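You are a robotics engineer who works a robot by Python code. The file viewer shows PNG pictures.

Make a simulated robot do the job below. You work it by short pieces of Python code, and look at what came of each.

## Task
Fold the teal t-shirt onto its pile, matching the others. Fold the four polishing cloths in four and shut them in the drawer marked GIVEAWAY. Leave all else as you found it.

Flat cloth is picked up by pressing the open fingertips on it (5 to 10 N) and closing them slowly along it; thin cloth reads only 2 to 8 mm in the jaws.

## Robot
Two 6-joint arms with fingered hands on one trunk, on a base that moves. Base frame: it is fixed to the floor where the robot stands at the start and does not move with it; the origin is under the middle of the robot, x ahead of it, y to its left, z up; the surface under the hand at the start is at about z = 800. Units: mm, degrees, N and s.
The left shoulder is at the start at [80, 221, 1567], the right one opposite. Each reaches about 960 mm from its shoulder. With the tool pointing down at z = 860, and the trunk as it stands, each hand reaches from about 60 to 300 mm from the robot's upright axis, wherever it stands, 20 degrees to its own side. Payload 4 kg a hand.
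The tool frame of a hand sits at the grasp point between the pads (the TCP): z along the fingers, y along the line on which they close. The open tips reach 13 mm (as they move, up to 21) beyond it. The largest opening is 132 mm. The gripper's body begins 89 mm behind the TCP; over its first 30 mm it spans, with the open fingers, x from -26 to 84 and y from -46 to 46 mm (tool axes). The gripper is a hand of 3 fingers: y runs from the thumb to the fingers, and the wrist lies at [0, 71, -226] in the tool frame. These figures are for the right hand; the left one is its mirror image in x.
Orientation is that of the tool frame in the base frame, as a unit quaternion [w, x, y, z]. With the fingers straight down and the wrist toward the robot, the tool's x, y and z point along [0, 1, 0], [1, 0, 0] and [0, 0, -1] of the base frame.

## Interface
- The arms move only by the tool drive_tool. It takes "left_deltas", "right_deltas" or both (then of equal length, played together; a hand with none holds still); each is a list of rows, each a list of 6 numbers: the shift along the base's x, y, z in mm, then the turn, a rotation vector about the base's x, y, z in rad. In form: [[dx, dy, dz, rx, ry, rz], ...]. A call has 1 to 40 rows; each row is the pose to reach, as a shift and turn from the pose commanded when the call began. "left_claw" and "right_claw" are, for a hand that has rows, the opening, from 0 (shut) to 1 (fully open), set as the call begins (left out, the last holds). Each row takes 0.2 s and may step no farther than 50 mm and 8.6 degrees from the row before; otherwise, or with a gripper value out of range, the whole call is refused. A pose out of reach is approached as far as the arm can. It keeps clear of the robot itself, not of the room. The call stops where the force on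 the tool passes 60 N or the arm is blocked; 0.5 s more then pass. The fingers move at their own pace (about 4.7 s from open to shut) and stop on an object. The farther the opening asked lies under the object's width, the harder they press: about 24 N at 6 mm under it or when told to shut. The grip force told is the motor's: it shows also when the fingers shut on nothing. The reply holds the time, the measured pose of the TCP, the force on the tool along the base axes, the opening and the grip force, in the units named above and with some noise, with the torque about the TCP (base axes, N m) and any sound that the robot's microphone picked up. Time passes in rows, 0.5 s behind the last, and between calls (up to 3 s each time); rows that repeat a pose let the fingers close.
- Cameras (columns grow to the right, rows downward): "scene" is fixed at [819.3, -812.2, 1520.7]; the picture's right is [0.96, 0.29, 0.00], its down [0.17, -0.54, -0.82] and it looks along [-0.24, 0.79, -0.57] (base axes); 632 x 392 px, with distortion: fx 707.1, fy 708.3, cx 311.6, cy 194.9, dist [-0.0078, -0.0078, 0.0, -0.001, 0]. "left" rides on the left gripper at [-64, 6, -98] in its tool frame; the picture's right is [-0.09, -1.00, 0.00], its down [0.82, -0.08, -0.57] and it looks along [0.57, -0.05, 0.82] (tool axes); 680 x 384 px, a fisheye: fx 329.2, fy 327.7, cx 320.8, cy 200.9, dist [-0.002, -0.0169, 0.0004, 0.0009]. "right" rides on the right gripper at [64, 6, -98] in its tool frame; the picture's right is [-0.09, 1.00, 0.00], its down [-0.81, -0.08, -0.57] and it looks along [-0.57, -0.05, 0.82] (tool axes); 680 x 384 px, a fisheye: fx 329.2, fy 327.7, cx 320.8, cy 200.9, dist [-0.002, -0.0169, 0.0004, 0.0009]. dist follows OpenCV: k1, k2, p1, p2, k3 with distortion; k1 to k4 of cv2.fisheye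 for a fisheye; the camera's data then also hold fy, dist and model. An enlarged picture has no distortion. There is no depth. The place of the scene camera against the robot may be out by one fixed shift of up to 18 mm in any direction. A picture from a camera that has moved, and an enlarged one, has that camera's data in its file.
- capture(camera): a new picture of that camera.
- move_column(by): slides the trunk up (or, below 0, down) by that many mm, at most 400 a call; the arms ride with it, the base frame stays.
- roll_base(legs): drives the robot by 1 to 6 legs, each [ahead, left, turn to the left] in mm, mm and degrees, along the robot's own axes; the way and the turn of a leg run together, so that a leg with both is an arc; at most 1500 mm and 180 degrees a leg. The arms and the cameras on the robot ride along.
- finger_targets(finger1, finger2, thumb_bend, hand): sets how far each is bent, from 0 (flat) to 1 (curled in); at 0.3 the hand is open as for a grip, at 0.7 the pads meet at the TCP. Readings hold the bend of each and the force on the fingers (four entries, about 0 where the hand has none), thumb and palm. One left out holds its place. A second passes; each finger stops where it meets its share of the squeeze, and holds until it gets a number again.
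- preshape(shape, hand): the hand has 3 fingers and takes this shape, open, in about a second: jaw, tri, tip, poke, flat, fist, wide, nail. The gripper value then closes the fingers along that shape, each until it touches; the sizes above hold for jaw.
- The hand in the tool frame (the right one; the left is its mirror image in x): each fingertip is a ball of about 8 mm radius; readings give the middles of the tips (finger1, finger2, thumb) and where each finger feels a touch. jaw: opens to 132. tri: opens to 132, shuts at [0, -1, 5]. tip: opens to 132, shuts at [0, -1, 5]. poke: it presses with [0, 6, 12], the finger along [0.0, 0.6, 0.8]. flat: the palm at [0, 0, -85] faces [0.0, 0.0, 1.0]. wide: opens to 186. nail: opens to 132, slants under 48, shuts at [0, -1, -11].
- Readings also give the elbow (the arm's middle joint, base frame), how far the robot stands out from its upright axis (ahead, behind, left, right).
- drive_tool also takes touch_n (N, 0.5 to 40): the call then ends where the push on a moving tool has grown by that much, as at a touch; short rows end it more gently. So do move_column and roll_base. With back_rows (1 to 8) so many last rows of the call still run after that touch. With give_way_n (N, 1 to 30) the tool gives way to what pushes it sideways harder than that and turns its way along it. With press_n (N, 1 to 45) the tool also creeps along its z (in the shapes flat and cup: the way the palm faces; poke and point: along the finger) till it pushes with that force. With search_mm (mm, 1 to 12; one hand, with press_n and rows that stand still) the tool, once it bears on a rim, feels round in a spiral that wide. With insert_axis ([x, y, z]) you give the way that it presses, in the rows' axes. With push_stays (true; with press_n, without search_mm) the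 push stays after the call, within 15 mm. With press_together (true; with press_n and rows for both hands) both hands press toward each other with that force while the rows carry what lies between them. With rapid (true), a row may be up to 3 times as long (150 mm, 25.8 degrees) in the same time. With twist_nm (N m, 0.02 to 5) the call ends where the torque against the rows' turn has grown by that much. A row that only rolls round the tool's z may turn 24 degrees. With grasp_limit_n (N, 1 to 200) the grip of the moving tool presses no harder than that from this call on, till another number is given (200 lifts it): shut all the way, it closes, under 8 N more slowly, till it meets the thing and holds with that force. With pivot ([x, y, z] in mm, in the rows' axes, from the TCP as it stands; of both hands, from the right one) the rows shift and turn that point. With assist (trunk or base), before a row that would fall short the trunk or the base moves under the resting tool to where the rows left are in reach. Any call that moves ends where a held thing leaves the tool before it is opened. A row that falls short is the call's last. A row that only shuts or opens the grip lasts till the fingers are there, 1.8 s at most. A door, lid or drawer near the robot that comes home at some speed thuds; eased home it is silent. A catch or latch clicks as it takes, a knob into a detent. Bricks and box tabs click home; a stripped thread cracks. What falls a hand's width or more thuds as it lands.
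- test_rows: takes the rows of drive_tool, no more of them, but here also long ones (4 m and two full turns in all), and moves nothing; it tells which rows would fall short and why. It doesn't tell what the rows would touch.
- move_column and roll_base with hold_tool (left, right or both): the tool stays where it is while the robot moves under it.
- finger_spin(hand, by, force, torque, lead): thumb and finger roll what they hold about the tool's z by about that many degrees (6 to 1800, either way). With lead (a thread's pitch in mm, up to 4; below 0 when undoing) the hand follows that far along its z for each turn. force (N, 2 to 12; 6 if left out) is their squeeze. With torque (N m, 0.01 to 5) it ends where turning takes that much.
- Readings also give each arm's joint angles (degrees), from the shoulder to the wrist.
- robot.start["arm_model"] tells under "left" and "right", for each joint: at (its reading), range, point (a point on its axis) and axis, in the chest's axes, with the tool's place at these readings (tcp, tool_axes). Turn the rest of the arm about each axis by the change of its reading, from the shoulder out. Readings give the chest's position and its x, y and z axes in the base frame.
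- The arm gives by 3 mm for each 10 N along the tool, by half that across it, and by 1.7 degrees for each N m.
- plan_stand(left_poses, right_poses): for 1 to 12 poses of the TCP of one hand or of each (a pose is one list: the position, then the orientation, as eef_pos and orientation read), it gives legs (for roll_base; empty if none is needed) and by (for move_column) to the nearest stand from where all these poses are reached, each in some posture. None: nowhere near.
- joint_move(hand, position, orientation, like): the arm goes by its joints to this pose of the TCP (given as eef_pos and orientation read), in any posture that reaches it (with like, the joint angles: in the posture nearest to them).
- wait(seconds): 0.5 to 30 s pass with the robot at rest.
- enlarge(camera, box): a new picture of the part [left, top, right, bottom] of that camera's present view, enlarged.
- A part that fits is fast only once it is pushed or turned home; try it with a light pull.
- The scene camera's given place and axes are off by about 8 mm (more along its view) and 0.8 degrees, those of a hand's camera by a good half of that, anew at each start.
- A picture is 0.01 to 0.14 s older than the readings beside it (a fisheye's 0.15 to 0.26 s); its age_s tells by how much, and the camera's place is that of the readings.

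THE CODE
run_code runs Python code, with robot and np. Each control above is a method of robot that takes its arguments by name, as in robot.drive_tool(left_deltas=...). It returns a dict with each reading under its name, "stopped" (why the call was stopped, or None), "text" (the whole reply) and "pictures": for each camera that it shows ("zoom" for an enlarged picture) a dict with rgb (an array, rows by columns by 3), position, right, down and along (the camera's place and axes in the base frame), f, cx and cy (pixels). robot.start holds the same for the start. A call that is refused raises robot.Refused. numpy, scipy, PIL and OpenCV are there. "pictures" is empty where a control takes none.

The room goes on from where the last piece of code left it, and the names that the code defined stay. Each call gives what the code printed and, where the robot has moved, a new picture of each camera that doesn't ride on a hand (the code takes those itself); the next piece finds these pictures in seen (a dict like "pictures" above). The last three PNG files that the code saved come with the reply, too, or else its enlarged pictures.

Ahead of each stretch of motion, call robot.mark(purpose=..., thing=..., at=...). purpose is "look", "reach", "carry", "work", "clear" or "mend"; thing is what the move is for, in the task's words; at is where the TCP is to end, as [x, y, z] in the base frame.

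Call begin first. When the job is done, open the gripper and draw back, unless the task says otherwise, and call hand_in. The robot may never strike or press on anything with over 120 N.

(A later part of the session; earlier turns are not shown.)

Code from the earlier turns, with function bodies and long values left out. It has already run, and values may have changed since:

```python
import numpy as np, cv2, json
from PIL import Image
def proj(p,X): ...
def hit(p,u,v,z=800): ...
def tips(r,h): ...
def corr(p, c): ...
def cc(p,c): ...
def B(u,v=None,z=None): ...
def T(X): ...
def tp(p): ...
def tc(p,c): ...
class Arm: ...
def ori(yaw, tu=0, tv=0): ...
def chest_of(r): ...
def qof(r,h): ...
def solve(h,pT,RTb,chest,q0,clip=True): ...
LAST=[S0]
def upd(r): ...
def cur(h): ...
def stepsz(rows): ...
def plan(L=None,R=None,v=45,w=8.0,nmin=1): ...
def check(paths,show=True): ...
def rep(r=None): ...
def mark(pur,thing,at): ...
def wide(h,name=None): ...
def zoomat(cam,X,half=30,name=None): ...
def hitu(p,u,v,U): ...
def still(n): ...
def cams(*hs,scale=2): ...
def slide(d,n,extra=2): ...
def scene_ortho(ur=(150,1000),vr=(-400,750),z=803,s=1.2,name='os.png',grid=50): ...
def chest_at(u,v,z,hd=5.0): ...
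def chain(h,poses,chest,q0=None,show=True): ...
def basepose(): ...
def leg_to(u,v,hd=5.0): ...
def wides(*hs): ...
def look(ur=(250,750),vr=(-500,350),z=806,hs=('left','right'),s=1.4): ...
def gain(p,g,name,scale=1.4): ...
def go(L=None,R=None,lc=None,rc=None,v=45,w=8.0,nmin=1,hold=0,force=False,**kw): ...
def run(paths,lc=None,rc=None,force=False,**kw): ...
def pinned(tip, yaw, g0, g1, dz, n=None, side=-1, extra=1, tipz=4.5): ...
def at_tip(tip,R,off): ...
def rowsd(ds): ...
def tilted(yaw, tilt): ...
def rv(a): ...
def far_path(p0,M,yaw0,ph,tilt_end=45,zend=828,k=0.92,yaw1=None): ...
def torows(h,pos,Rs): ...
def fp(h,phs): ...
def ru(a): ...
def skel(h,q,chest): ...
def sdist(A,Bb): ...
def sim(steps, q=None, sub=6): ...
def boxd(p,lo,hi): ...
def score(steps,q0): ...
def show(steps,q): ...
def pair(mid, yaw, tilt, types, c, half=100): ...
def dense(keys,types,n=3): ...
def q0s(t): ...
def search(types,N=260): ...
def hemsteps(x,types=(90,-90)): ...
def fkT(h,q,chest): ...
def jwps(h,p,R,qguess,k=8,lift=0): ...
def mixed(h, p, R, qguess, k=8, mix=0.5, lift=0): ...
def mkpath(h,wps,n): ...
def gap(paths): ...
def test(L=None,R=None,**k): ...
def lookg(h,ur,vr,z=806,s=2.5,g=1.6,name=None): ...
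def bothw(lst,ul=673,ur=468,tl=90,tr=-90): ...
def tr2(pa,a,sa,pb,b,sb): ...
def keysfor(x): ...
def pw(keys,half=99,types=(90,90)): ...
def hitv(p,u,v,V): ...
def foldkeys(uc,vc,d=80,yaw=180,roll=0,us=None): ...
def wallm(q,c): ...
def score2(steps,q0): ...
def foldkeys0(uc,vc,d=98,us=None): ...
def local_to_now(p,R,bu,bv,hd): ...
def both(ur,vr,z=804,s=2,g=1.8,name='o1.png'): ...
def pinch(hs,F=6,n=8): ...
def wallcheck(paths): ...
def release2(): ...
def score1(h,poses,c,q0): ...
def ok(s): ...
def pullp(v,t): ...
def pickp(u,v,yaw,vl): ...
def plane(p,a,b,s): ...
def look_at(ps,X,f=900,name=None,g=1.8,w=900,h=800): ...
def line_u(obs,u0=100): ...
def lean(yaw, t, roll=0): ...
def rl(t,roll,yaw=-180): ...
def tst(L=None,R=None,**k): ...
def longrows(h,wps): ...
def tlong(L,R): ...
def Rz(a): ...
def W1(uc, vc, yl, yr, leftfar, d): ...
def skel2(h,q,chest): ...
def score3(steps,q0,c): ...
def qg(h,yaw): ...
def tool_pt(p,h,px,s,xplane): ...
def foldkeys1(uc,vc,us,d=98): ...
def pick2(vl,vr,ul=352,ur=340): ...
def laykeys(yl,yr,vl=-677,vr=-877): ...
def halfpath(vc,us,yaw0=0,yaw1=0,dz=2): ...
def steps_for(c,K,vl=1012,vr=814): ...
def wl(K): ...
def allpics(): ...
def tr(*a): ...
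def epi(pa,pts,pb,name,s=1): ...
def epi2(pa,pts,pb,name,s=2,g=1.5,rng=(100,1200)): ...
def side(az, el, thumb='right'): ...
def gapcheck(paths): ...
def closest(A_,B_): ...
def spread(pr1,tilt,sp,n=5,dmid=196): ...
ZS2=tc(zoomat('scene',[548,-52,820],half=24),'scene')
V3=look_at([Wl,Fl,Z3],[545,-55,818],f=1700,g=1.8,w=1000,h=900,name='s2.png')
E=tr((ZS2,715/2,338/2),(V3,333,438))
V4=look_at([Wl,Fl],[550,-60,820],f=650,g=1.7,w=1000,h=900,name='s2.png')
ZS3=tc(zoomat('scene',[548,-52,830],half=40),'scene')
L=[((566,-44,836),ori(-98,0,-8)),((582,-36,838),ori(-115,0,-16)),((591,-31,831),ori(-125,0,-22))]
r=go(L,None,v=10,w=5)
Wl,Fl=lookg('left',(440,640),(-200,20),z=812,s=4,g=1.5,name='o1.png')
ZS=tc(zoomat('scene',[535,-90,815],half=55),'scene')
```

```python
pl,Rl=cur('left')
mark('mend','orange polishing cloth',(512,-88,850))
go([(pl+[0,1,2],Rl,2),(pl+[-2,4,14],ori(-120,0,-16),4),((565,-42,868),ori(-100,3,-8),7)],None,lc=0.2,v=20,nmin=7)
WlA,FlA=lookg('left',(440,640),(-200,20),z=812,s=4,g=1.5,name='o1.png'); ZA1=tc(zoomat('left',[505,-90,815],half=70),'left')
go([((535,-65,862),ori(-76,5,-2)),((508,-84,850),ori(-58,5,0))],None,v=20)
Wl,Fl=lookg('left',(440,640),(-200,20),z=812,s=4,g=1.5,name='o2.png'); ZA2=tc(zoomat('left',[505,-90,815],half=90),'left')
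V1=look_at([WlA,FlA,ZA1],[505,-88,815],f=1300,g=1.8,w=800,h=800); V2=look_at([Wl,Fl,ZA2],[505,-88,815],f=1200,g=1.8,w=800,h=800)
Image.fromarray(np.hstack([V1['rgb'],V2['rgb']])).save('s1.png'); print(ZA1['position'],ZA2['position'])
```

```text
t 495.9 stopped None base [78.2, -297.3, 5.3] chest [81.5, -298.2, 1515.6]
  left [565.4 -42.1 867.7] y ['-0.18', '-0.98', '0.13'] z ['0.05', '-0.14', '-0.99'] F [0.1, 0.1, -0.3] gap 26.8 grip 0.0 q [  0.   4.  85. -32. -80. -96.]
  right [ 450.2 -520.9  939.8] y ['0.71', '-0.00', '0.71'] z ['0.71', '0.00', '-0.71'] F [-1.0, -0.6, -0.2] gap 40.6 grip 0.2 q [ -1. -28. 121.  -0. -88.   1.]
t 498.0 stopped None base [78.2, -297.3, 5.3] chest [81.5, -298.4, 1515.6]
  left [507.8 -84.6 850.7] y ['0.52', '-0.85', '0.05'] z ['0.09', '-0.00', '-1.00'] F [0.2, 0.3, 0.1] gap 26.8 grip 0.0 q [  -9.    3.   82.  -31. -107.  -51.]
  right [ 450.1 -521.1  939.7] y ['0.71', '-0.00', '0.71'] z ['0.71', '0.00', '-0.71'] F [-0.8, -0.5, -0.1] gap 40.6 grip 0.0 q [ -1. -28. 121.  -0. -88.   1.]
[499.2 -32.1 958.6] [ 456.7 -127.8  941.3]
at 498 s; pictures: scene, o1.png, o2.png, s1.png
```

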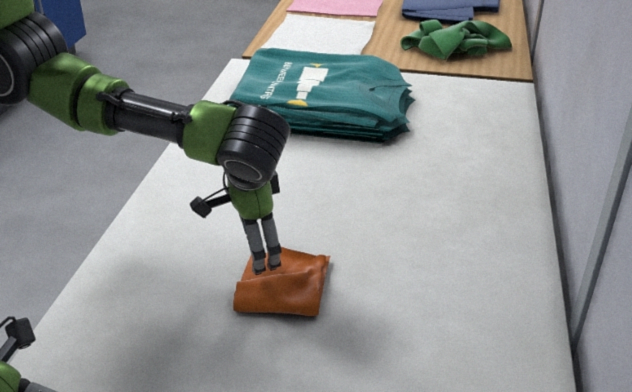

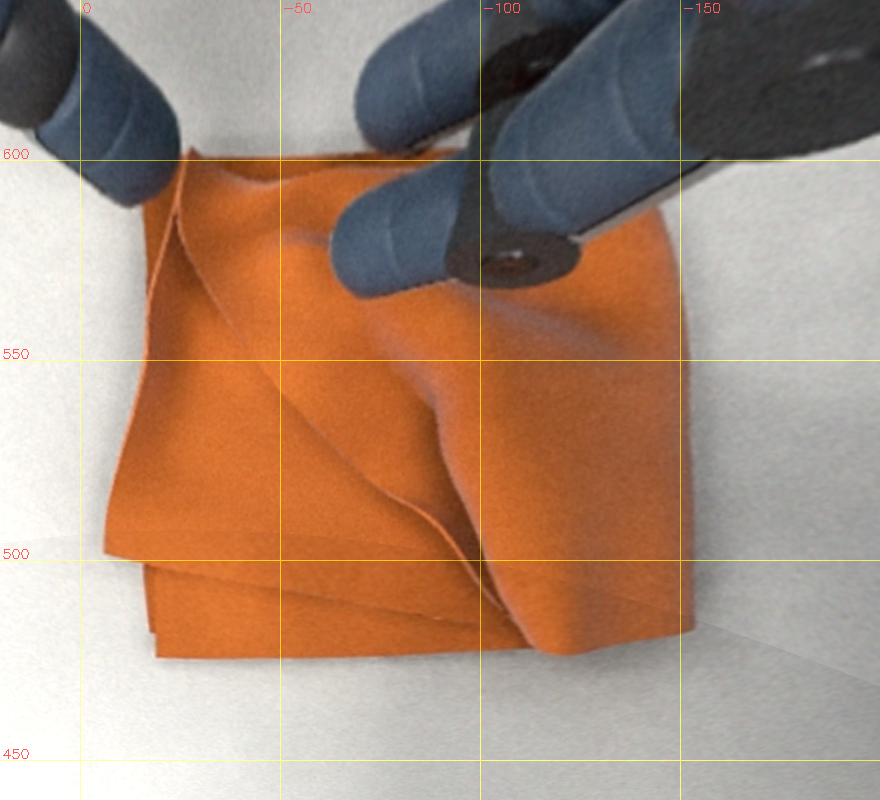

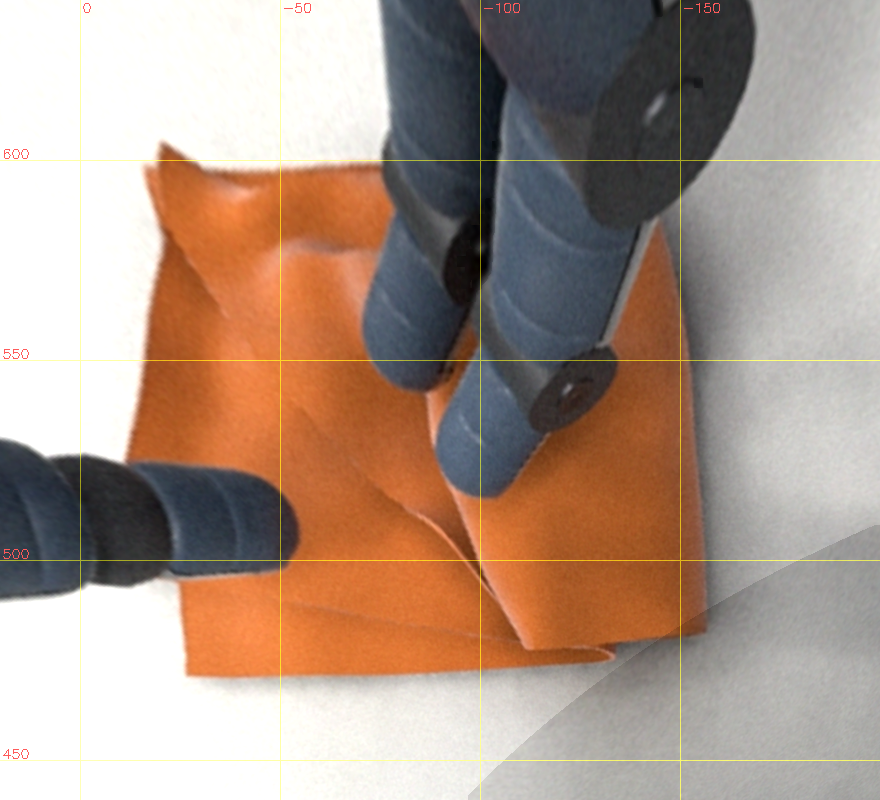

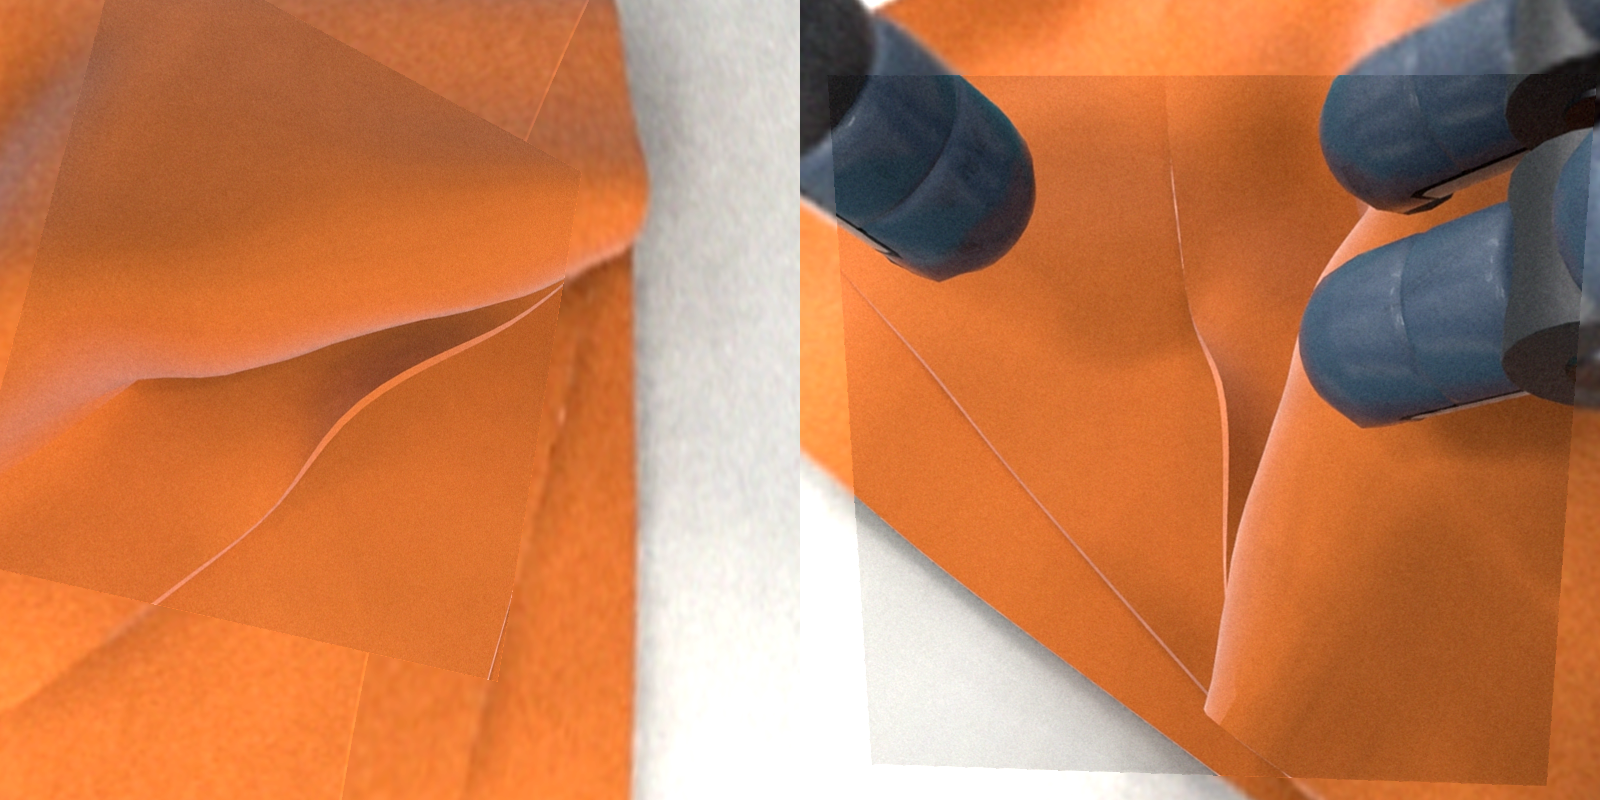

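```python
Ry=ori(-58,0,0)
mark('mend','orange polishing cloth',(517,-80,820))
go([((505,-63,838),ori(-58,2,0)),((505.3,-61.3,827),Ry),((511,-71,823),Ry),((517.3,-80.3,820),Ry)],None,v=9)
Wl=tc(wide('left'),'left'); Fl=tc(robot.capture(camera='left')['pictures']['left'],'left')
V2=look_at([Wl,Fl],[510,-88,815],f=800,g=1.8,w=1000,h=900,name='s1.png')
ZS=tc(zoomat('scene',[525,-90,815],half=45),'scene'); gain(ZS,1.5,'s2.png',2); print(T(tips(LAST[0],'left')).round(1))
```

```text
t 500.3 stopped None base [78.2, -297.3, 5.3] chest [81.7, -298.3, 1515.6]
  left [517.1 -80.  819.7] y ['0.53', '-0.85', '-0.00'] z ['-0.00', '0.00', '-1.00'] F [0.1, 0.2, 0.2] gap 26.8 grip 0.0 q [  -8.    9.   69.  -31. -104.  -51.]
  right [ 450.  -521.   939.8] y ['0.71', '-0.00', '0.71'] z ['0.71', '0.00', '-0.71'] F [-1.1, -0.7, 0.1] gap 40.6 grip 0.1 q [ -1. -28. 121.  -0. -88.   1.]
[[ 518.2 -104.5  814.7]
 [ 539.2  -91.4  814.3]
 [ 504.9  -60.4  816.5]]
at 500 s; pictures: scene, s1.png, s2.png
```

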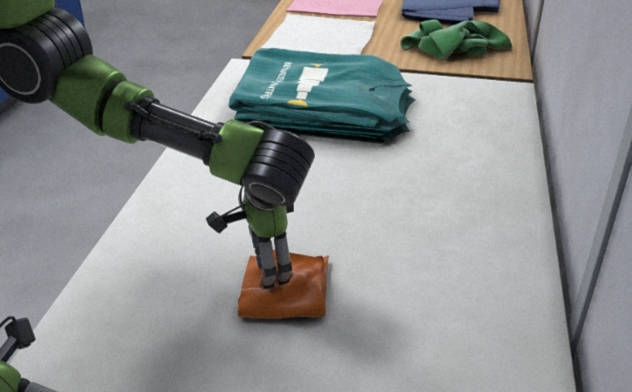

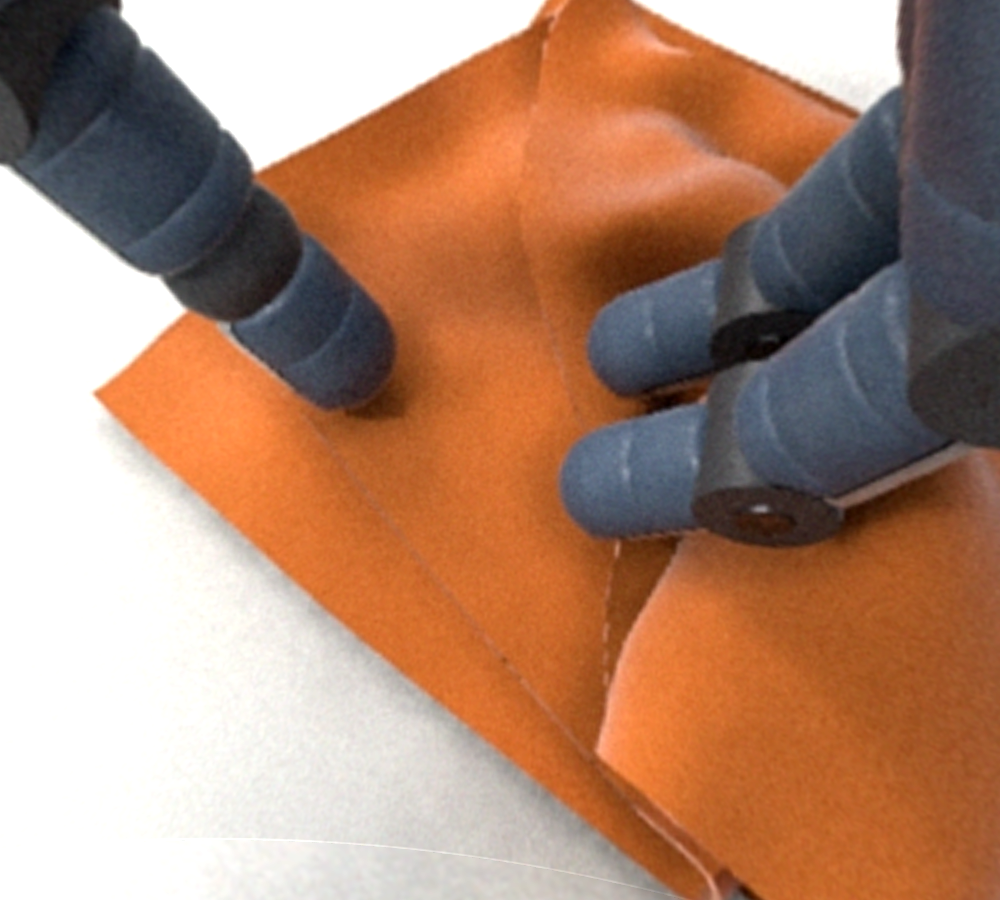

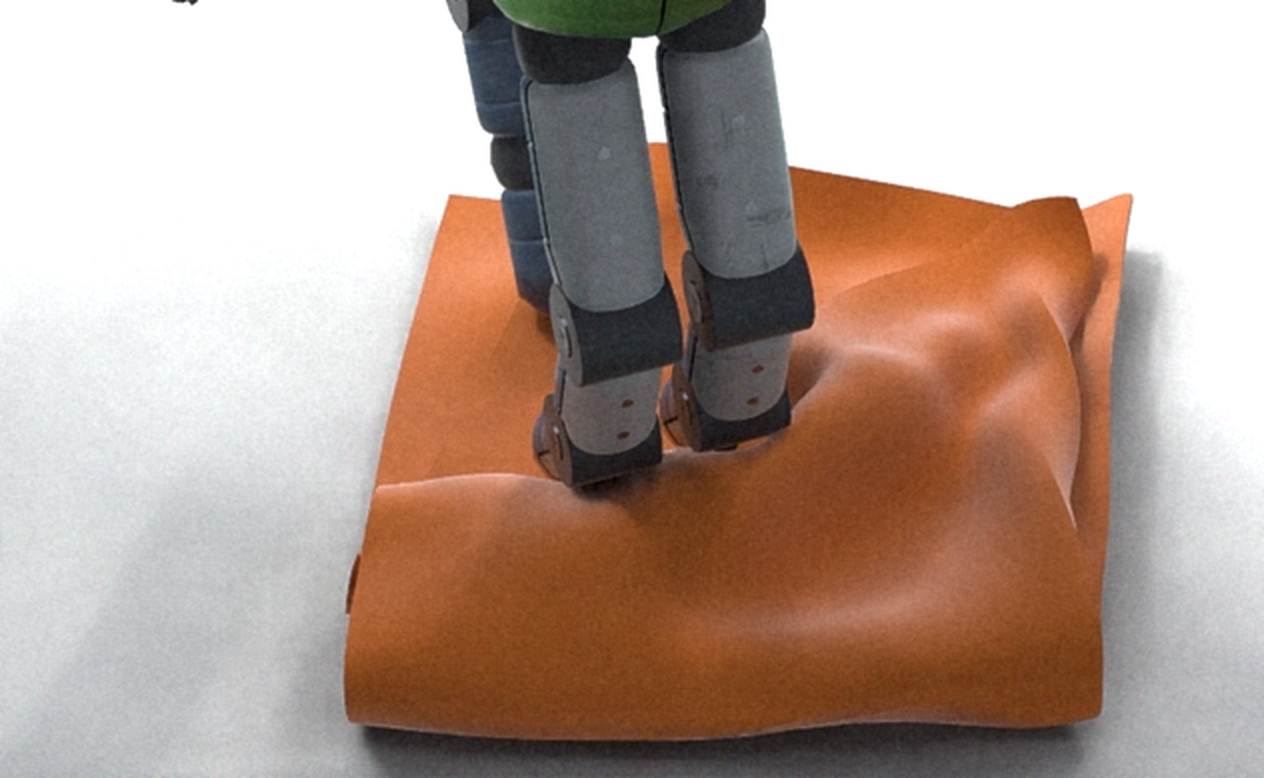

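```python
def fpose(uv,z,yaw,t,gap=26.8):
    Z=Rz(yaw); R_=Z@ori(0,-t)      # t>0: fingers lower than thumb
    return (np.r_[uv,z]-R_@np.array([0,gap/2+8.3,5.2]),R_)
L=[fpose((521,-88),814.3,-64,6),fpose((512,-75),814.2,-73,10),fpose((506,-61),814.2,-81,12)]
print(tst(L,None,v=7,w=4))
mark('mend','orange polishing cloth',L[-1][0])
go(L,None,v=7,w=4); print(T(tips(LAST[0],'left')).round(1))
Wl,Fl=lookg('left',(440,640),(-200,20),z=808,s=4,g=1.5,name='o1.png')
ZS=tc(zoomat('scene',[530,-80,815],half=48),'scene'); gain(ZS,1.5,'s2.png',2)
```

```text
every row is in reach
t 502.5 stopped None base [78.2, -297.3, 5.3] chest [81.4, -298.3, 1515.6]
  left [502.8 -41.6 823.9] y ['0.15', '-0.97', '-0.20'] z ['-0.04', '0.20', '-0.98'] F [0.1, 0.3, 0.3] gap 26.8 grip 0.0 q [-11.   5.  72. -48. -97. -68.]
  right [ 450.2 -521.   939.8] y ['0.71', '-0.00', '0.71'] z ['0.71', '0.00', '-0.71'] F [-0.9, -0.8, -0.3] gap 40.6 grip 0.1 q [ -1. -28. 121.  -0. -88.   1.]
[[494.  -63.2 814.8]
 [518.3 -59.3 814.3]
 [499.2 -18.7 825.3]]
at 502 s; pictures: scene, o1.png, s2.png
```

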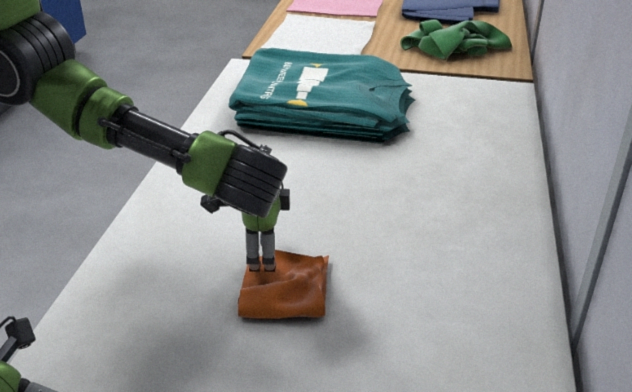

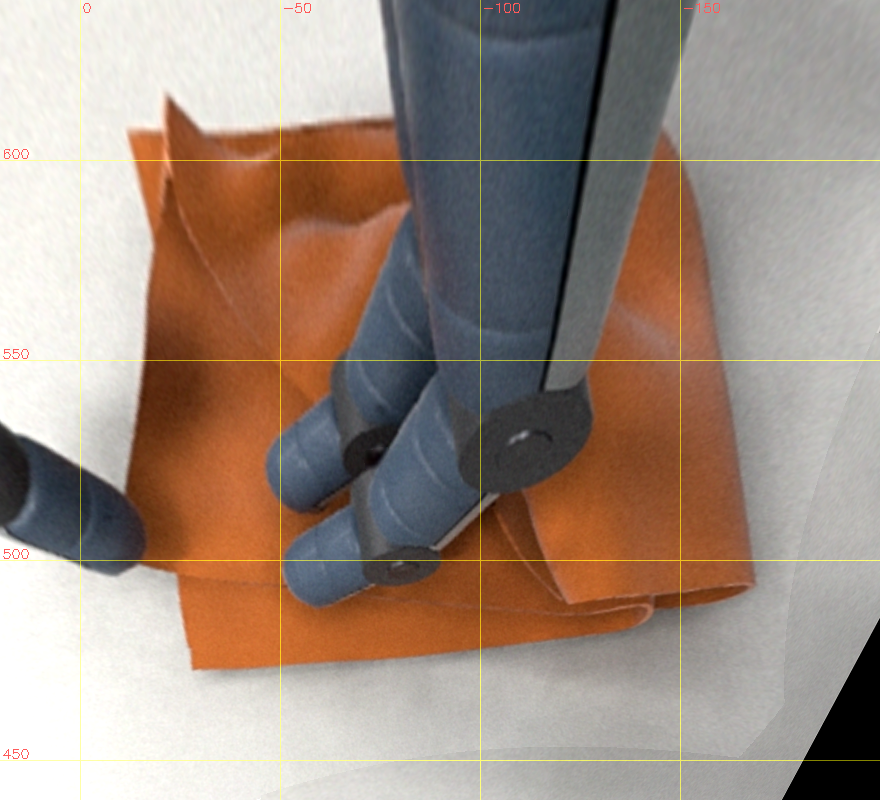

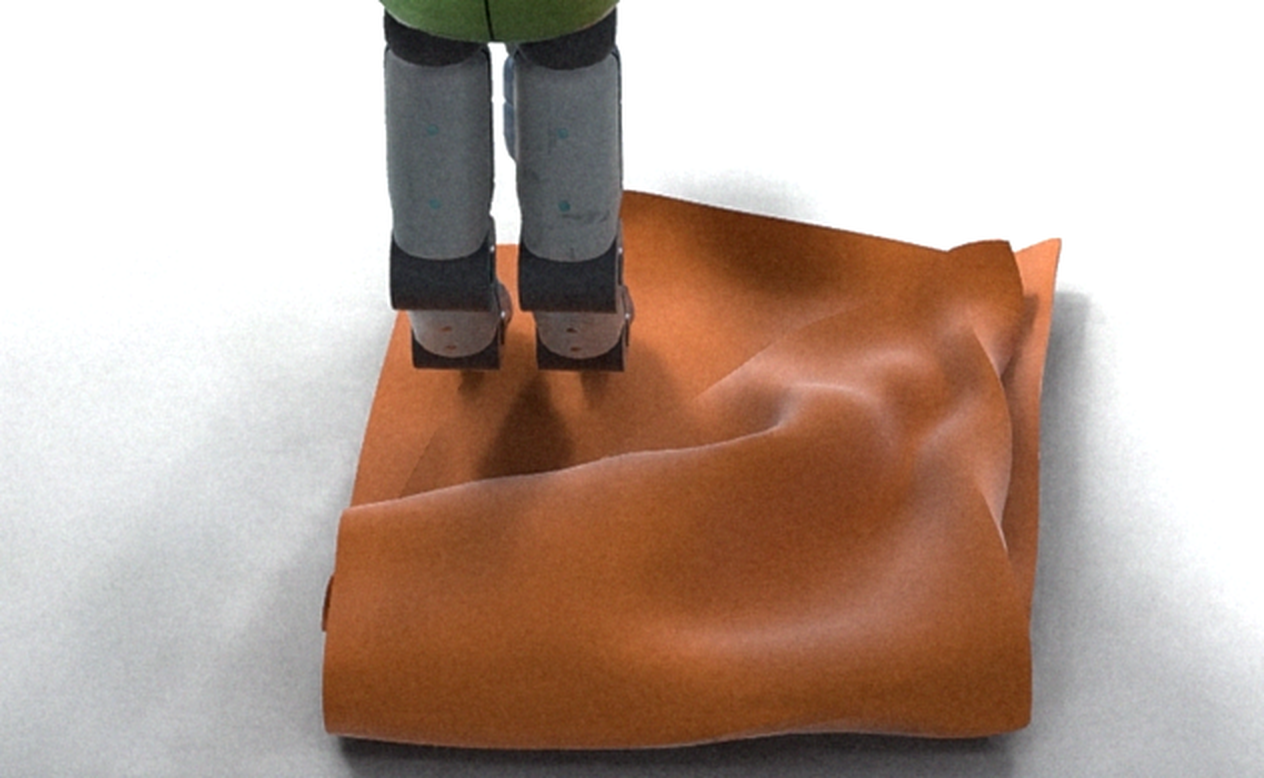

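```python
def tpose(tip,yaw,a,gap):
    R_=Rz(yaw)@ori(0,a)      # a>0: fingers higher than thumb; thumb ball centre at tip
    return (np.array(tip,float)-R_@np.array([0,-(gap/2+8.7),4.2]),R_)
mark('mend','orange polishing cloth',(552,-143,817))
P0=tpose((552,-119,812.5),-90,-5,33)
go([((510,-50,846),ori(-82,0,8)),((540,-115,856),ori(-88,0,5)),(P0[0]+[0,0,24],P0[1])],None,lc=0.25,v=22)
Wl,Fl=lookg('left',(440,640),(-200,20),z=808,s=4,g=1.5,name='o1.png')
V2=look_at([Wl,Fl],[540,-140,810],f=700,g=1.7,w=1000,h=900,name='s1.png')
```

```text
t 504.7 stopped None base [78.2, -297.3, 5.3] chest [81.8, -298.7, 1515.6]
  left [ 552.2 -144.7  838.6] y ['0.00', '-1.00', '-0.09'] z ['0.01', '0.09', '-1.00'] F [0.1, 0.6, 0.6] gap 33.0 grip 0.2 q [-20.  12.  68. -42. -96. -68.]
  right [ 450.  -521.3  939.8] y ['0.71', '-0.00', '0.71'] z ['0.71', '0.00', '-0.71'] F [-1.3, -0.8, -0.2] gap 40.6 grip 0.0 q [ -1. -28. 121.  -0. -88.   1.]
at 505 s; pictures: scene, o1.png, s1.png
```

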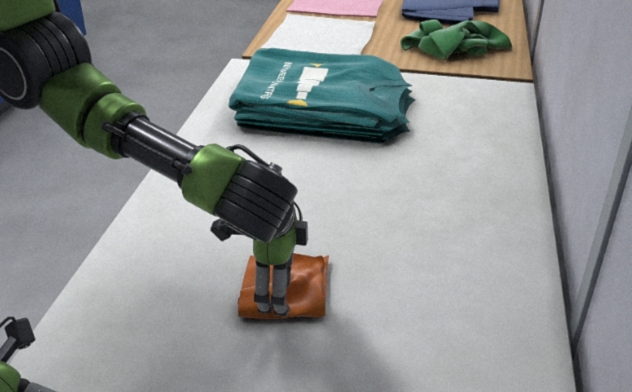

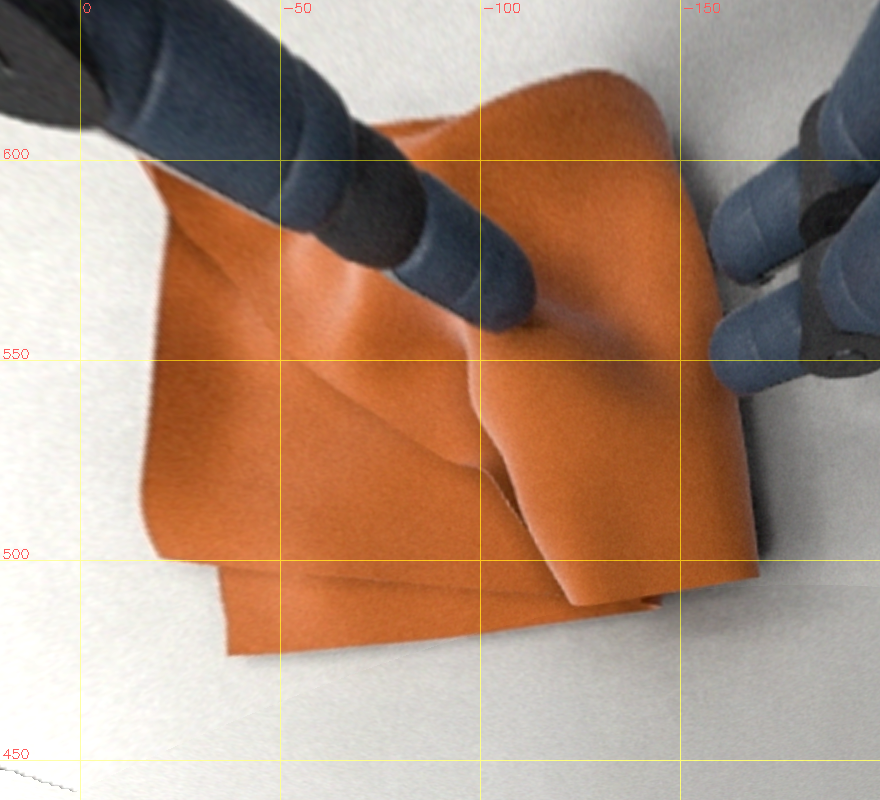

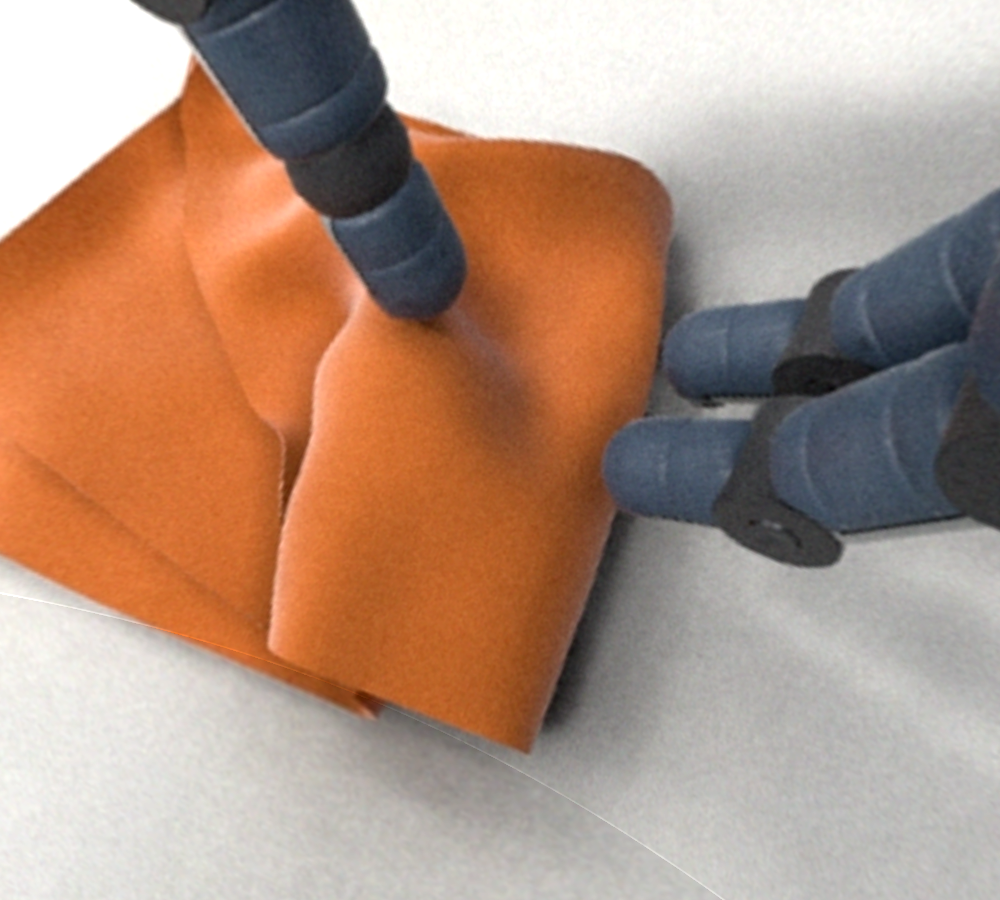

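```python
tip=np.array([561,-120.5,812.5]); yw=-80
P0=tpose(tip,yw,-5,33)
go([(P0[0]+[0,0,10],P0[1]),P0],None,v=9); r=LAST[0]; print(T(tips(r,'left')).round(1).tolist())
go([tpose(tip,yw,-1,24)],None,lc=24/132,nmin=2)
go([tpose(tip,yw,9,15)],None,lc=15/132,nmin=2); r=LAST[0]; print(T(tips(r,'left')).round(1).tolist())
Wl=tc(wide('left'),'left'); Fl=tc(robot.capture(camera='left')['pictures']['left'],'left')
V2=look_at([Wl,Fl],[545,-135,810],f=650,g=1.7,w=1000,h=900,name='s1.png')
ZS=tc(zoomat('scene',[545,-110,815],half=48),'scene'); gain(ZS,1.5,'s2.png',2)
```

```text
t 506.1 stopped None base [78.1, -297.3, 5.3] chest [81.0, -299.1, 1515.7]
  left [ 565.6 -145.8  815.9] y ['0.17', '-0.98', '-0.08'] z ['-0.01', '0.08', '-1.00'] F [0.3, -0.8, 5.1] gap 33.3 grip 0.1 q [-19.  19.  54. -39. -96. -58.]
  right [ 449.3 -521.5  939.9] y ['0.70', '-0.00', '0.71'] z ['0.71', '-0.00', '-0.70'] F [-0.7, -0.6, -0.2] gap 40.6 grip 0.1 q [ -1. -28. 121.  -0. -88.   1.]
[[557.5, -170.8, 808.8], [581.7, -166.8, 808.4], [561.2, -121.5, 815.5]]
t 507.1 stopped None base [78.2, -297.3, 5.3] chest [81.8, -298.5, 1515.6]
  left [ 564.5 -140.5  815.1] y ['0.17', '-0.99', '-0.02'] z ['-0.01', '0.02', '-1.00'] F [0.2, -0.2, 0.2] gap 19.5 grip 5.9 q [-17.  17.  58. -36. -95. -60.]
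  right [ 449.9 -521.1  939.9] y ['0.71', '-0.00', '0.71'] z ['0.71', '0.00', '-0.71'] F [-0.8, -0.5, -0.5] gap 40.6 grip 0.1 q [ -1. -28. 121.  -0. -88.   1.]
t 508.8 stopped None base [78.2, -297.3, 5.3] chest [81.7, -298.4, 1515.7]
  left [ 562.8 -135.5  818.6] y ['0.18', '-0.97', '0.15'] z ['0.03', '-0.15', '-0.99'] F [1.3, -0.3, 0.6] gap 10.8 grip 0.4 q [-12.  12.  66. -29. -91. -66.]
  right [ 449.9 -521.1  939.8] y ['0.71', '-0.00', '0.71'] z ['0.71', '0.00', '-0.71'] F [-0.8, -0.3, -0.1] gap 40.6 grip 0.1 q [ -1. -28. 121.  -0. -88.   1.]
[[553.1, -151.3, 815.4], [577.5, -146.8, 816.1], [560.4, -123.7, 814.1]]
at 509 s; pictures: scene, s1.png, s2.png
```

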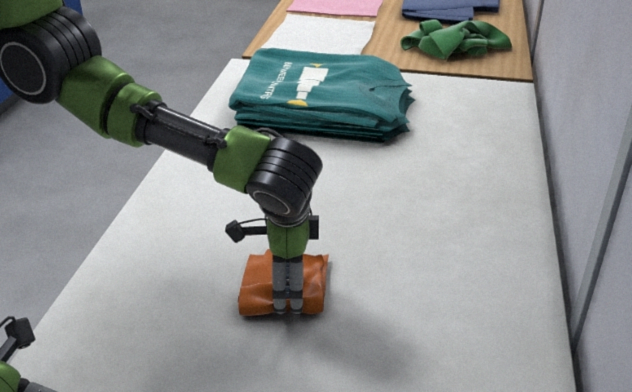

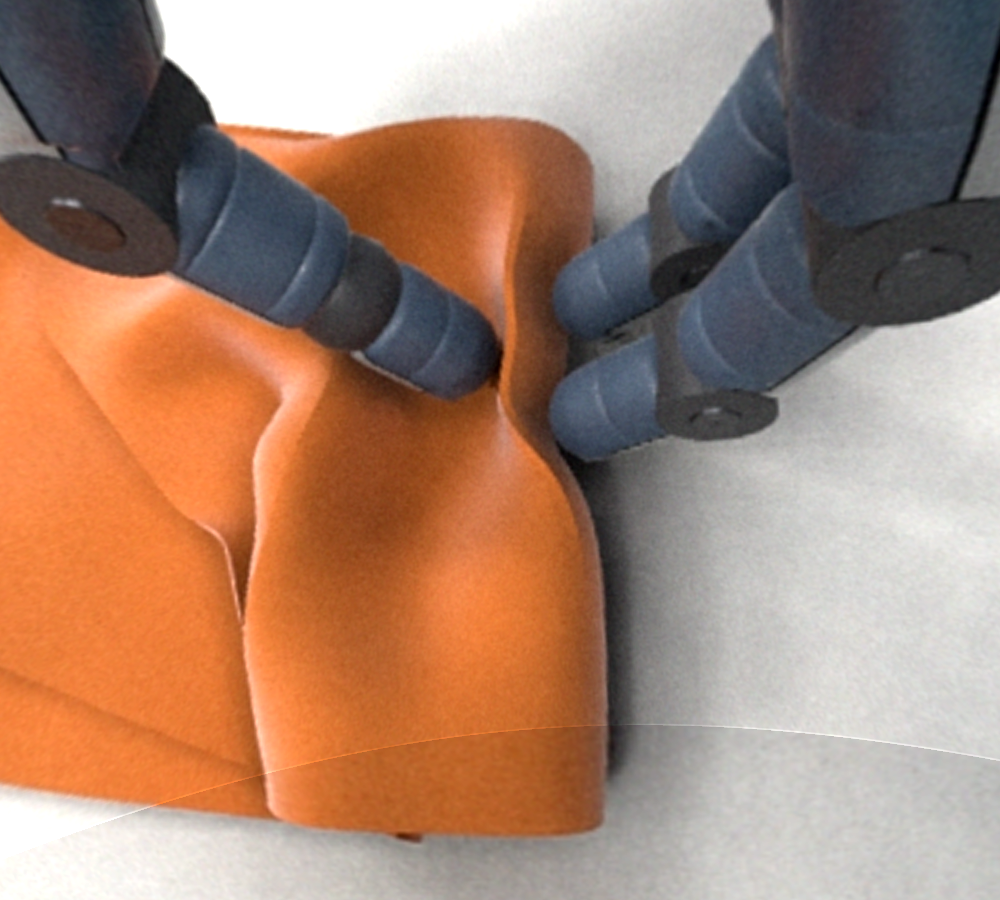

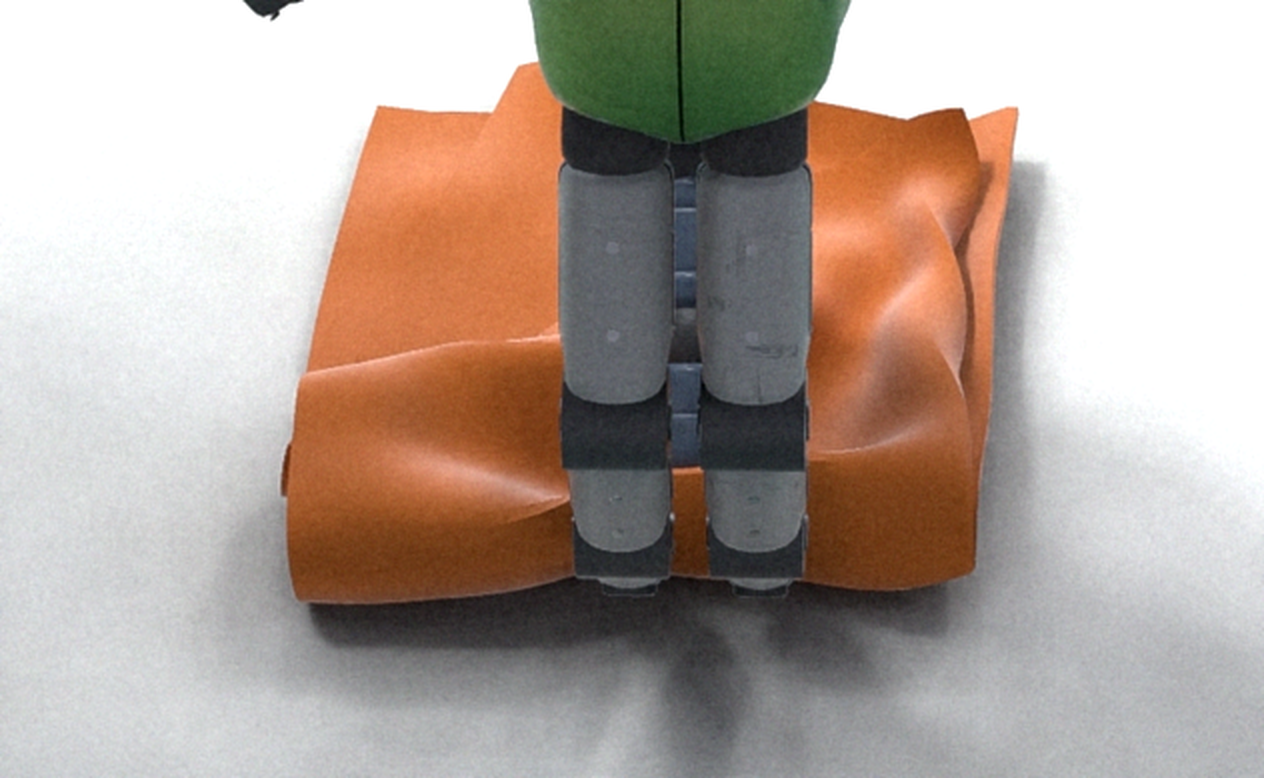

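```python
pl,Rl=cur('left')
mark('mend','orange polishing cloth',(598,-133,818))
go([(pl+[0,-3,6],ori(-80,0,-6),2.5),(pl+[10,-2,28],ori(-68,2,-3),5),((596,-132,853),ori(-48,4,0),8)],None,lc=0.25,nmin=8,v=20)
Wl,Fl=lookg('left',(450,650),(-200,20),z=812,s=4,g=1.5,name='o1.png')
V2=look_at([Wl,Fl],[590,-130,812],f=700,g=1.7,w=1000,h=900,name='s1.png')
ZS=tc(zoomat('scene',[560,-110,815],half=48),'scene'); gain(ZS,1.5,'s2.png',2); print(Wl['position'])
```

```text
t 511.1 stopped None base [78.2, -297.3, 5.3] chest [82.3, -298.5, 1515.6]
  left [ 596.3 -131.5  852.9] y ['0.67', '-0.75', '0.05'] z ['0.07', '0.00', '-1.00'] F [-0.1, 0.4, -0.2] gap 33.0 grip 0.0 q [ -12.   22.   58.  -25. -108.  -37.]
  right [ 450.1 -521.2  939.8] y ['0.71', '-0.00', '0.71'] z ['0.71', '0.00', '-0.71'] F [-0.6, -0.3, -0.3] gap 40.6 grip 0.2 q [ -1. -28. 121.  -0. -88.   1.]
[ 554.6 -181.9  944.4]
at 511 s; pictures: scene, o1.png, s1.png, s2.png
```

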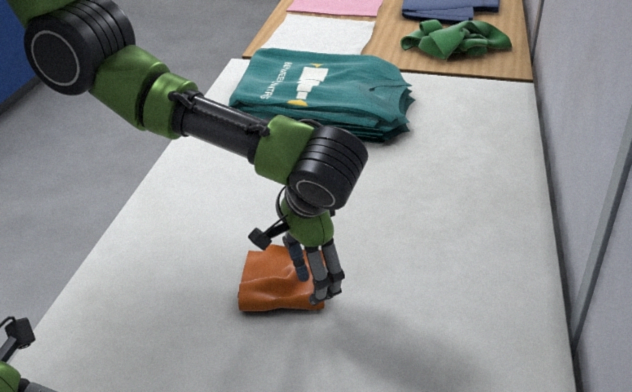

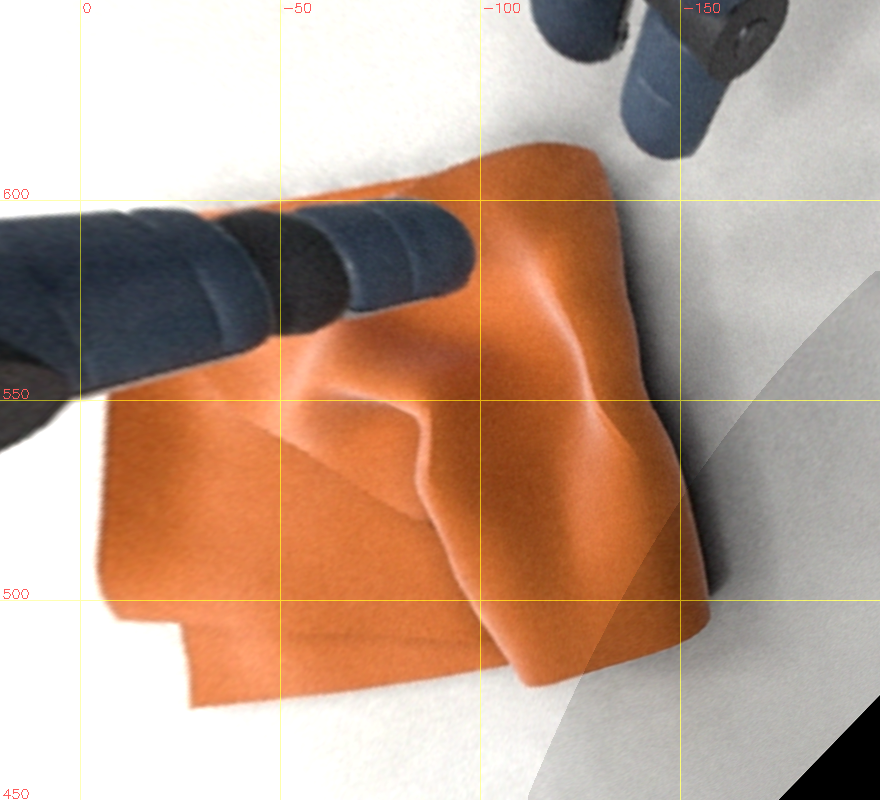

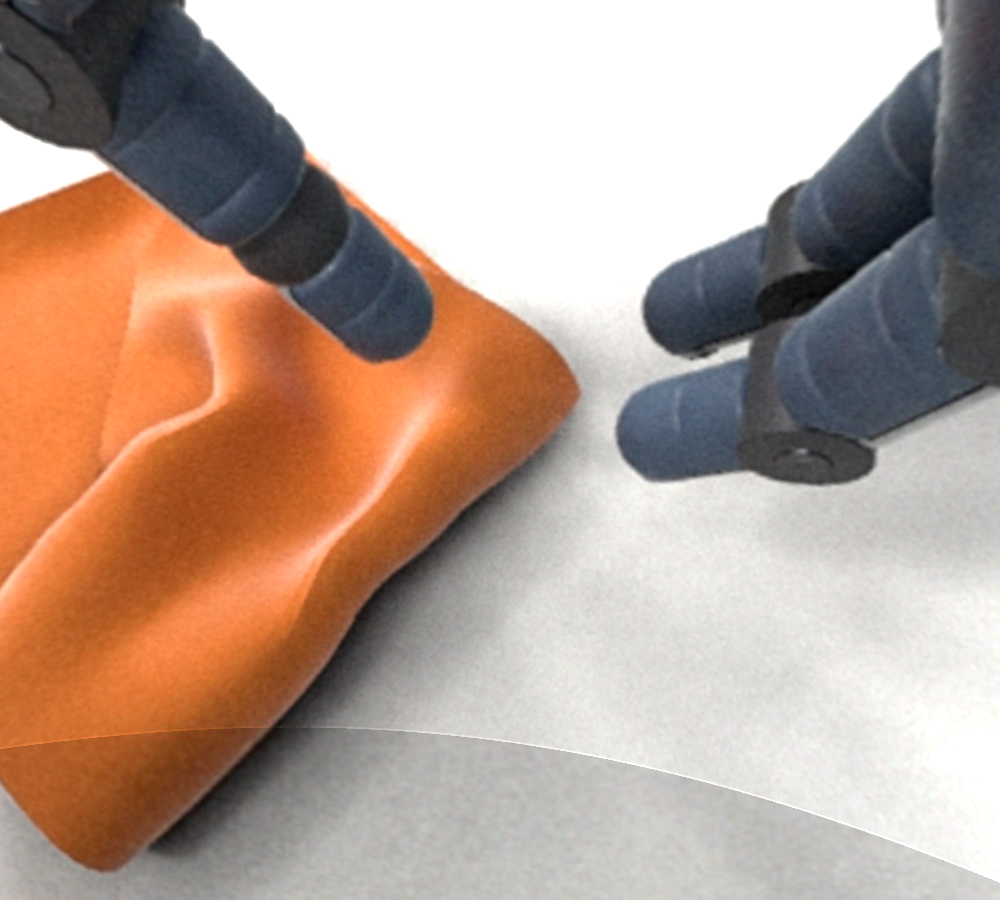

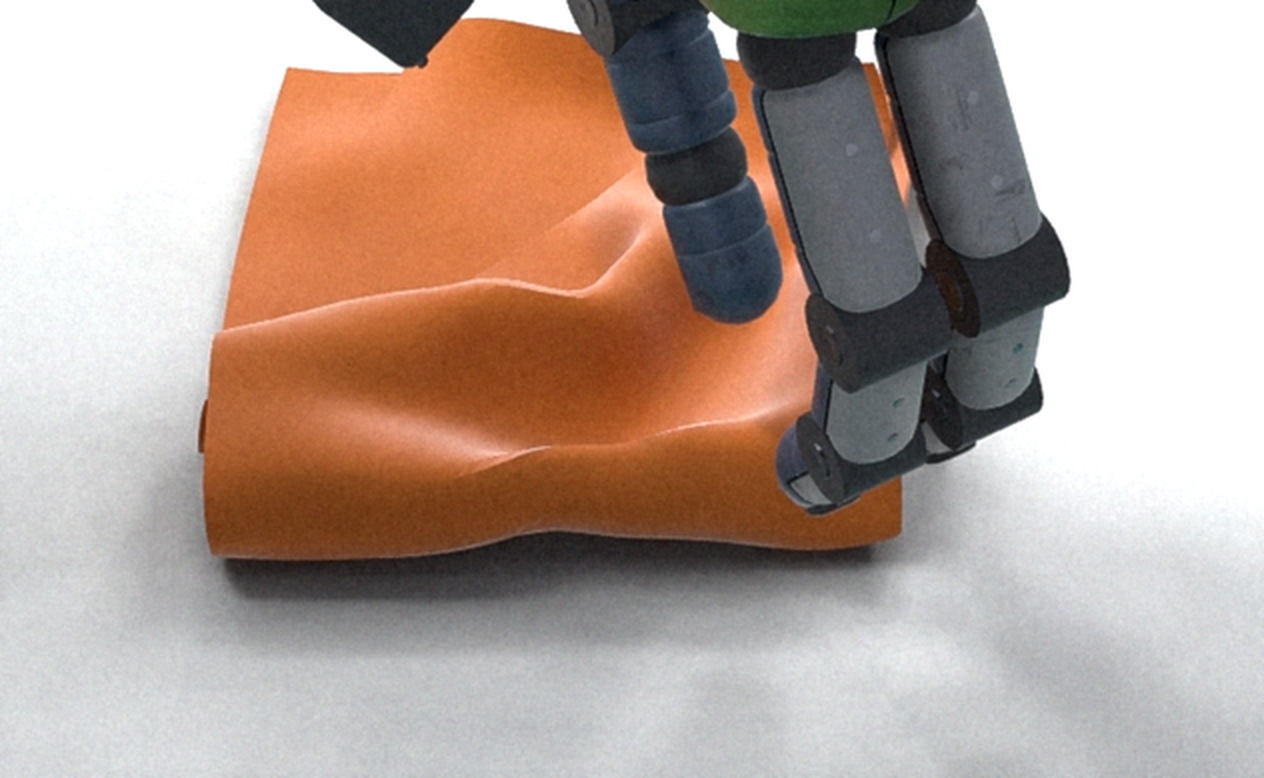

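```python
tip=np.array([585,-110.5,814.0]); yw=-38
P0=tpose(tip,yw,-4,29)
go([(P0[0]+[0,0,20],P0[1]),P0],None,lc=29/132,v=12); r=LAST[0]; print(T(tips(r,'left')).round(1).tolist())
go([tpose(tip,yw,2,16)+(1,),tpose(tip+[0,0,1],yw,8,0)+(2,)],None,lc=0,nmin=6,hold=2,grasp_limit_n=24); r=LAST[0]; print(r['left_fingertips'])
Wl=tc(wide('left'),'left'); Fl=tc(robot.capture(camera='left')['pictures']['left'],'left')
V2=look_at([Wl,Fl],[580,-120,812],f=650,g=1.7,w=1000,h=900,name='s1.png')
ZS=tc(zoomat('scene',[560,-110,815],half=48),'scene'); gain(ZS,1.5,'s2.png',2)
```

```text
left n 7 max err 9 min margin 3 q min [ -12.   23.    5.  -24. -108.  -36.] max [-10.  47.  55. -19. -92. -22.] end [-10.  46.   5. -19. -92. -22.]
left hand would fall short: row 7 (row 7: the arm is stretched; short by 6.0 mm and 0.0 degrees; the last pose is in reach with the trunk moved by -50.0 mm; with assist the robot looks for a place from which the rows are in reach)
Traceback (most recent call last):
  File "code236", line 3, in <module>
    go([(P0[0]+[0,0,20],P0[1]),P0],None,lc=29/132,v=12); r=LAST[0]; print(T(tips(r,'left')).round(1).tolist())
    ~~^^^^^^^^^^^^^^^^^^^^^^^^^^^^^^^^^^^^^^^^^^^^^^^^^
  File "code34", line 7, in go
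    check(paths); print('\n'.join(l for l in t.split('\n') if 'fingertips at' not in l)); raise Exception('not in reach; nothing moved')
                                                                                          ^^^^^^^^^^^^^^^^^^^^^^^^^^^^^^^^^^^^^^^^^^^^^^
Exception: not in reach; nothing moved
at 511 s; pictures: scene
```

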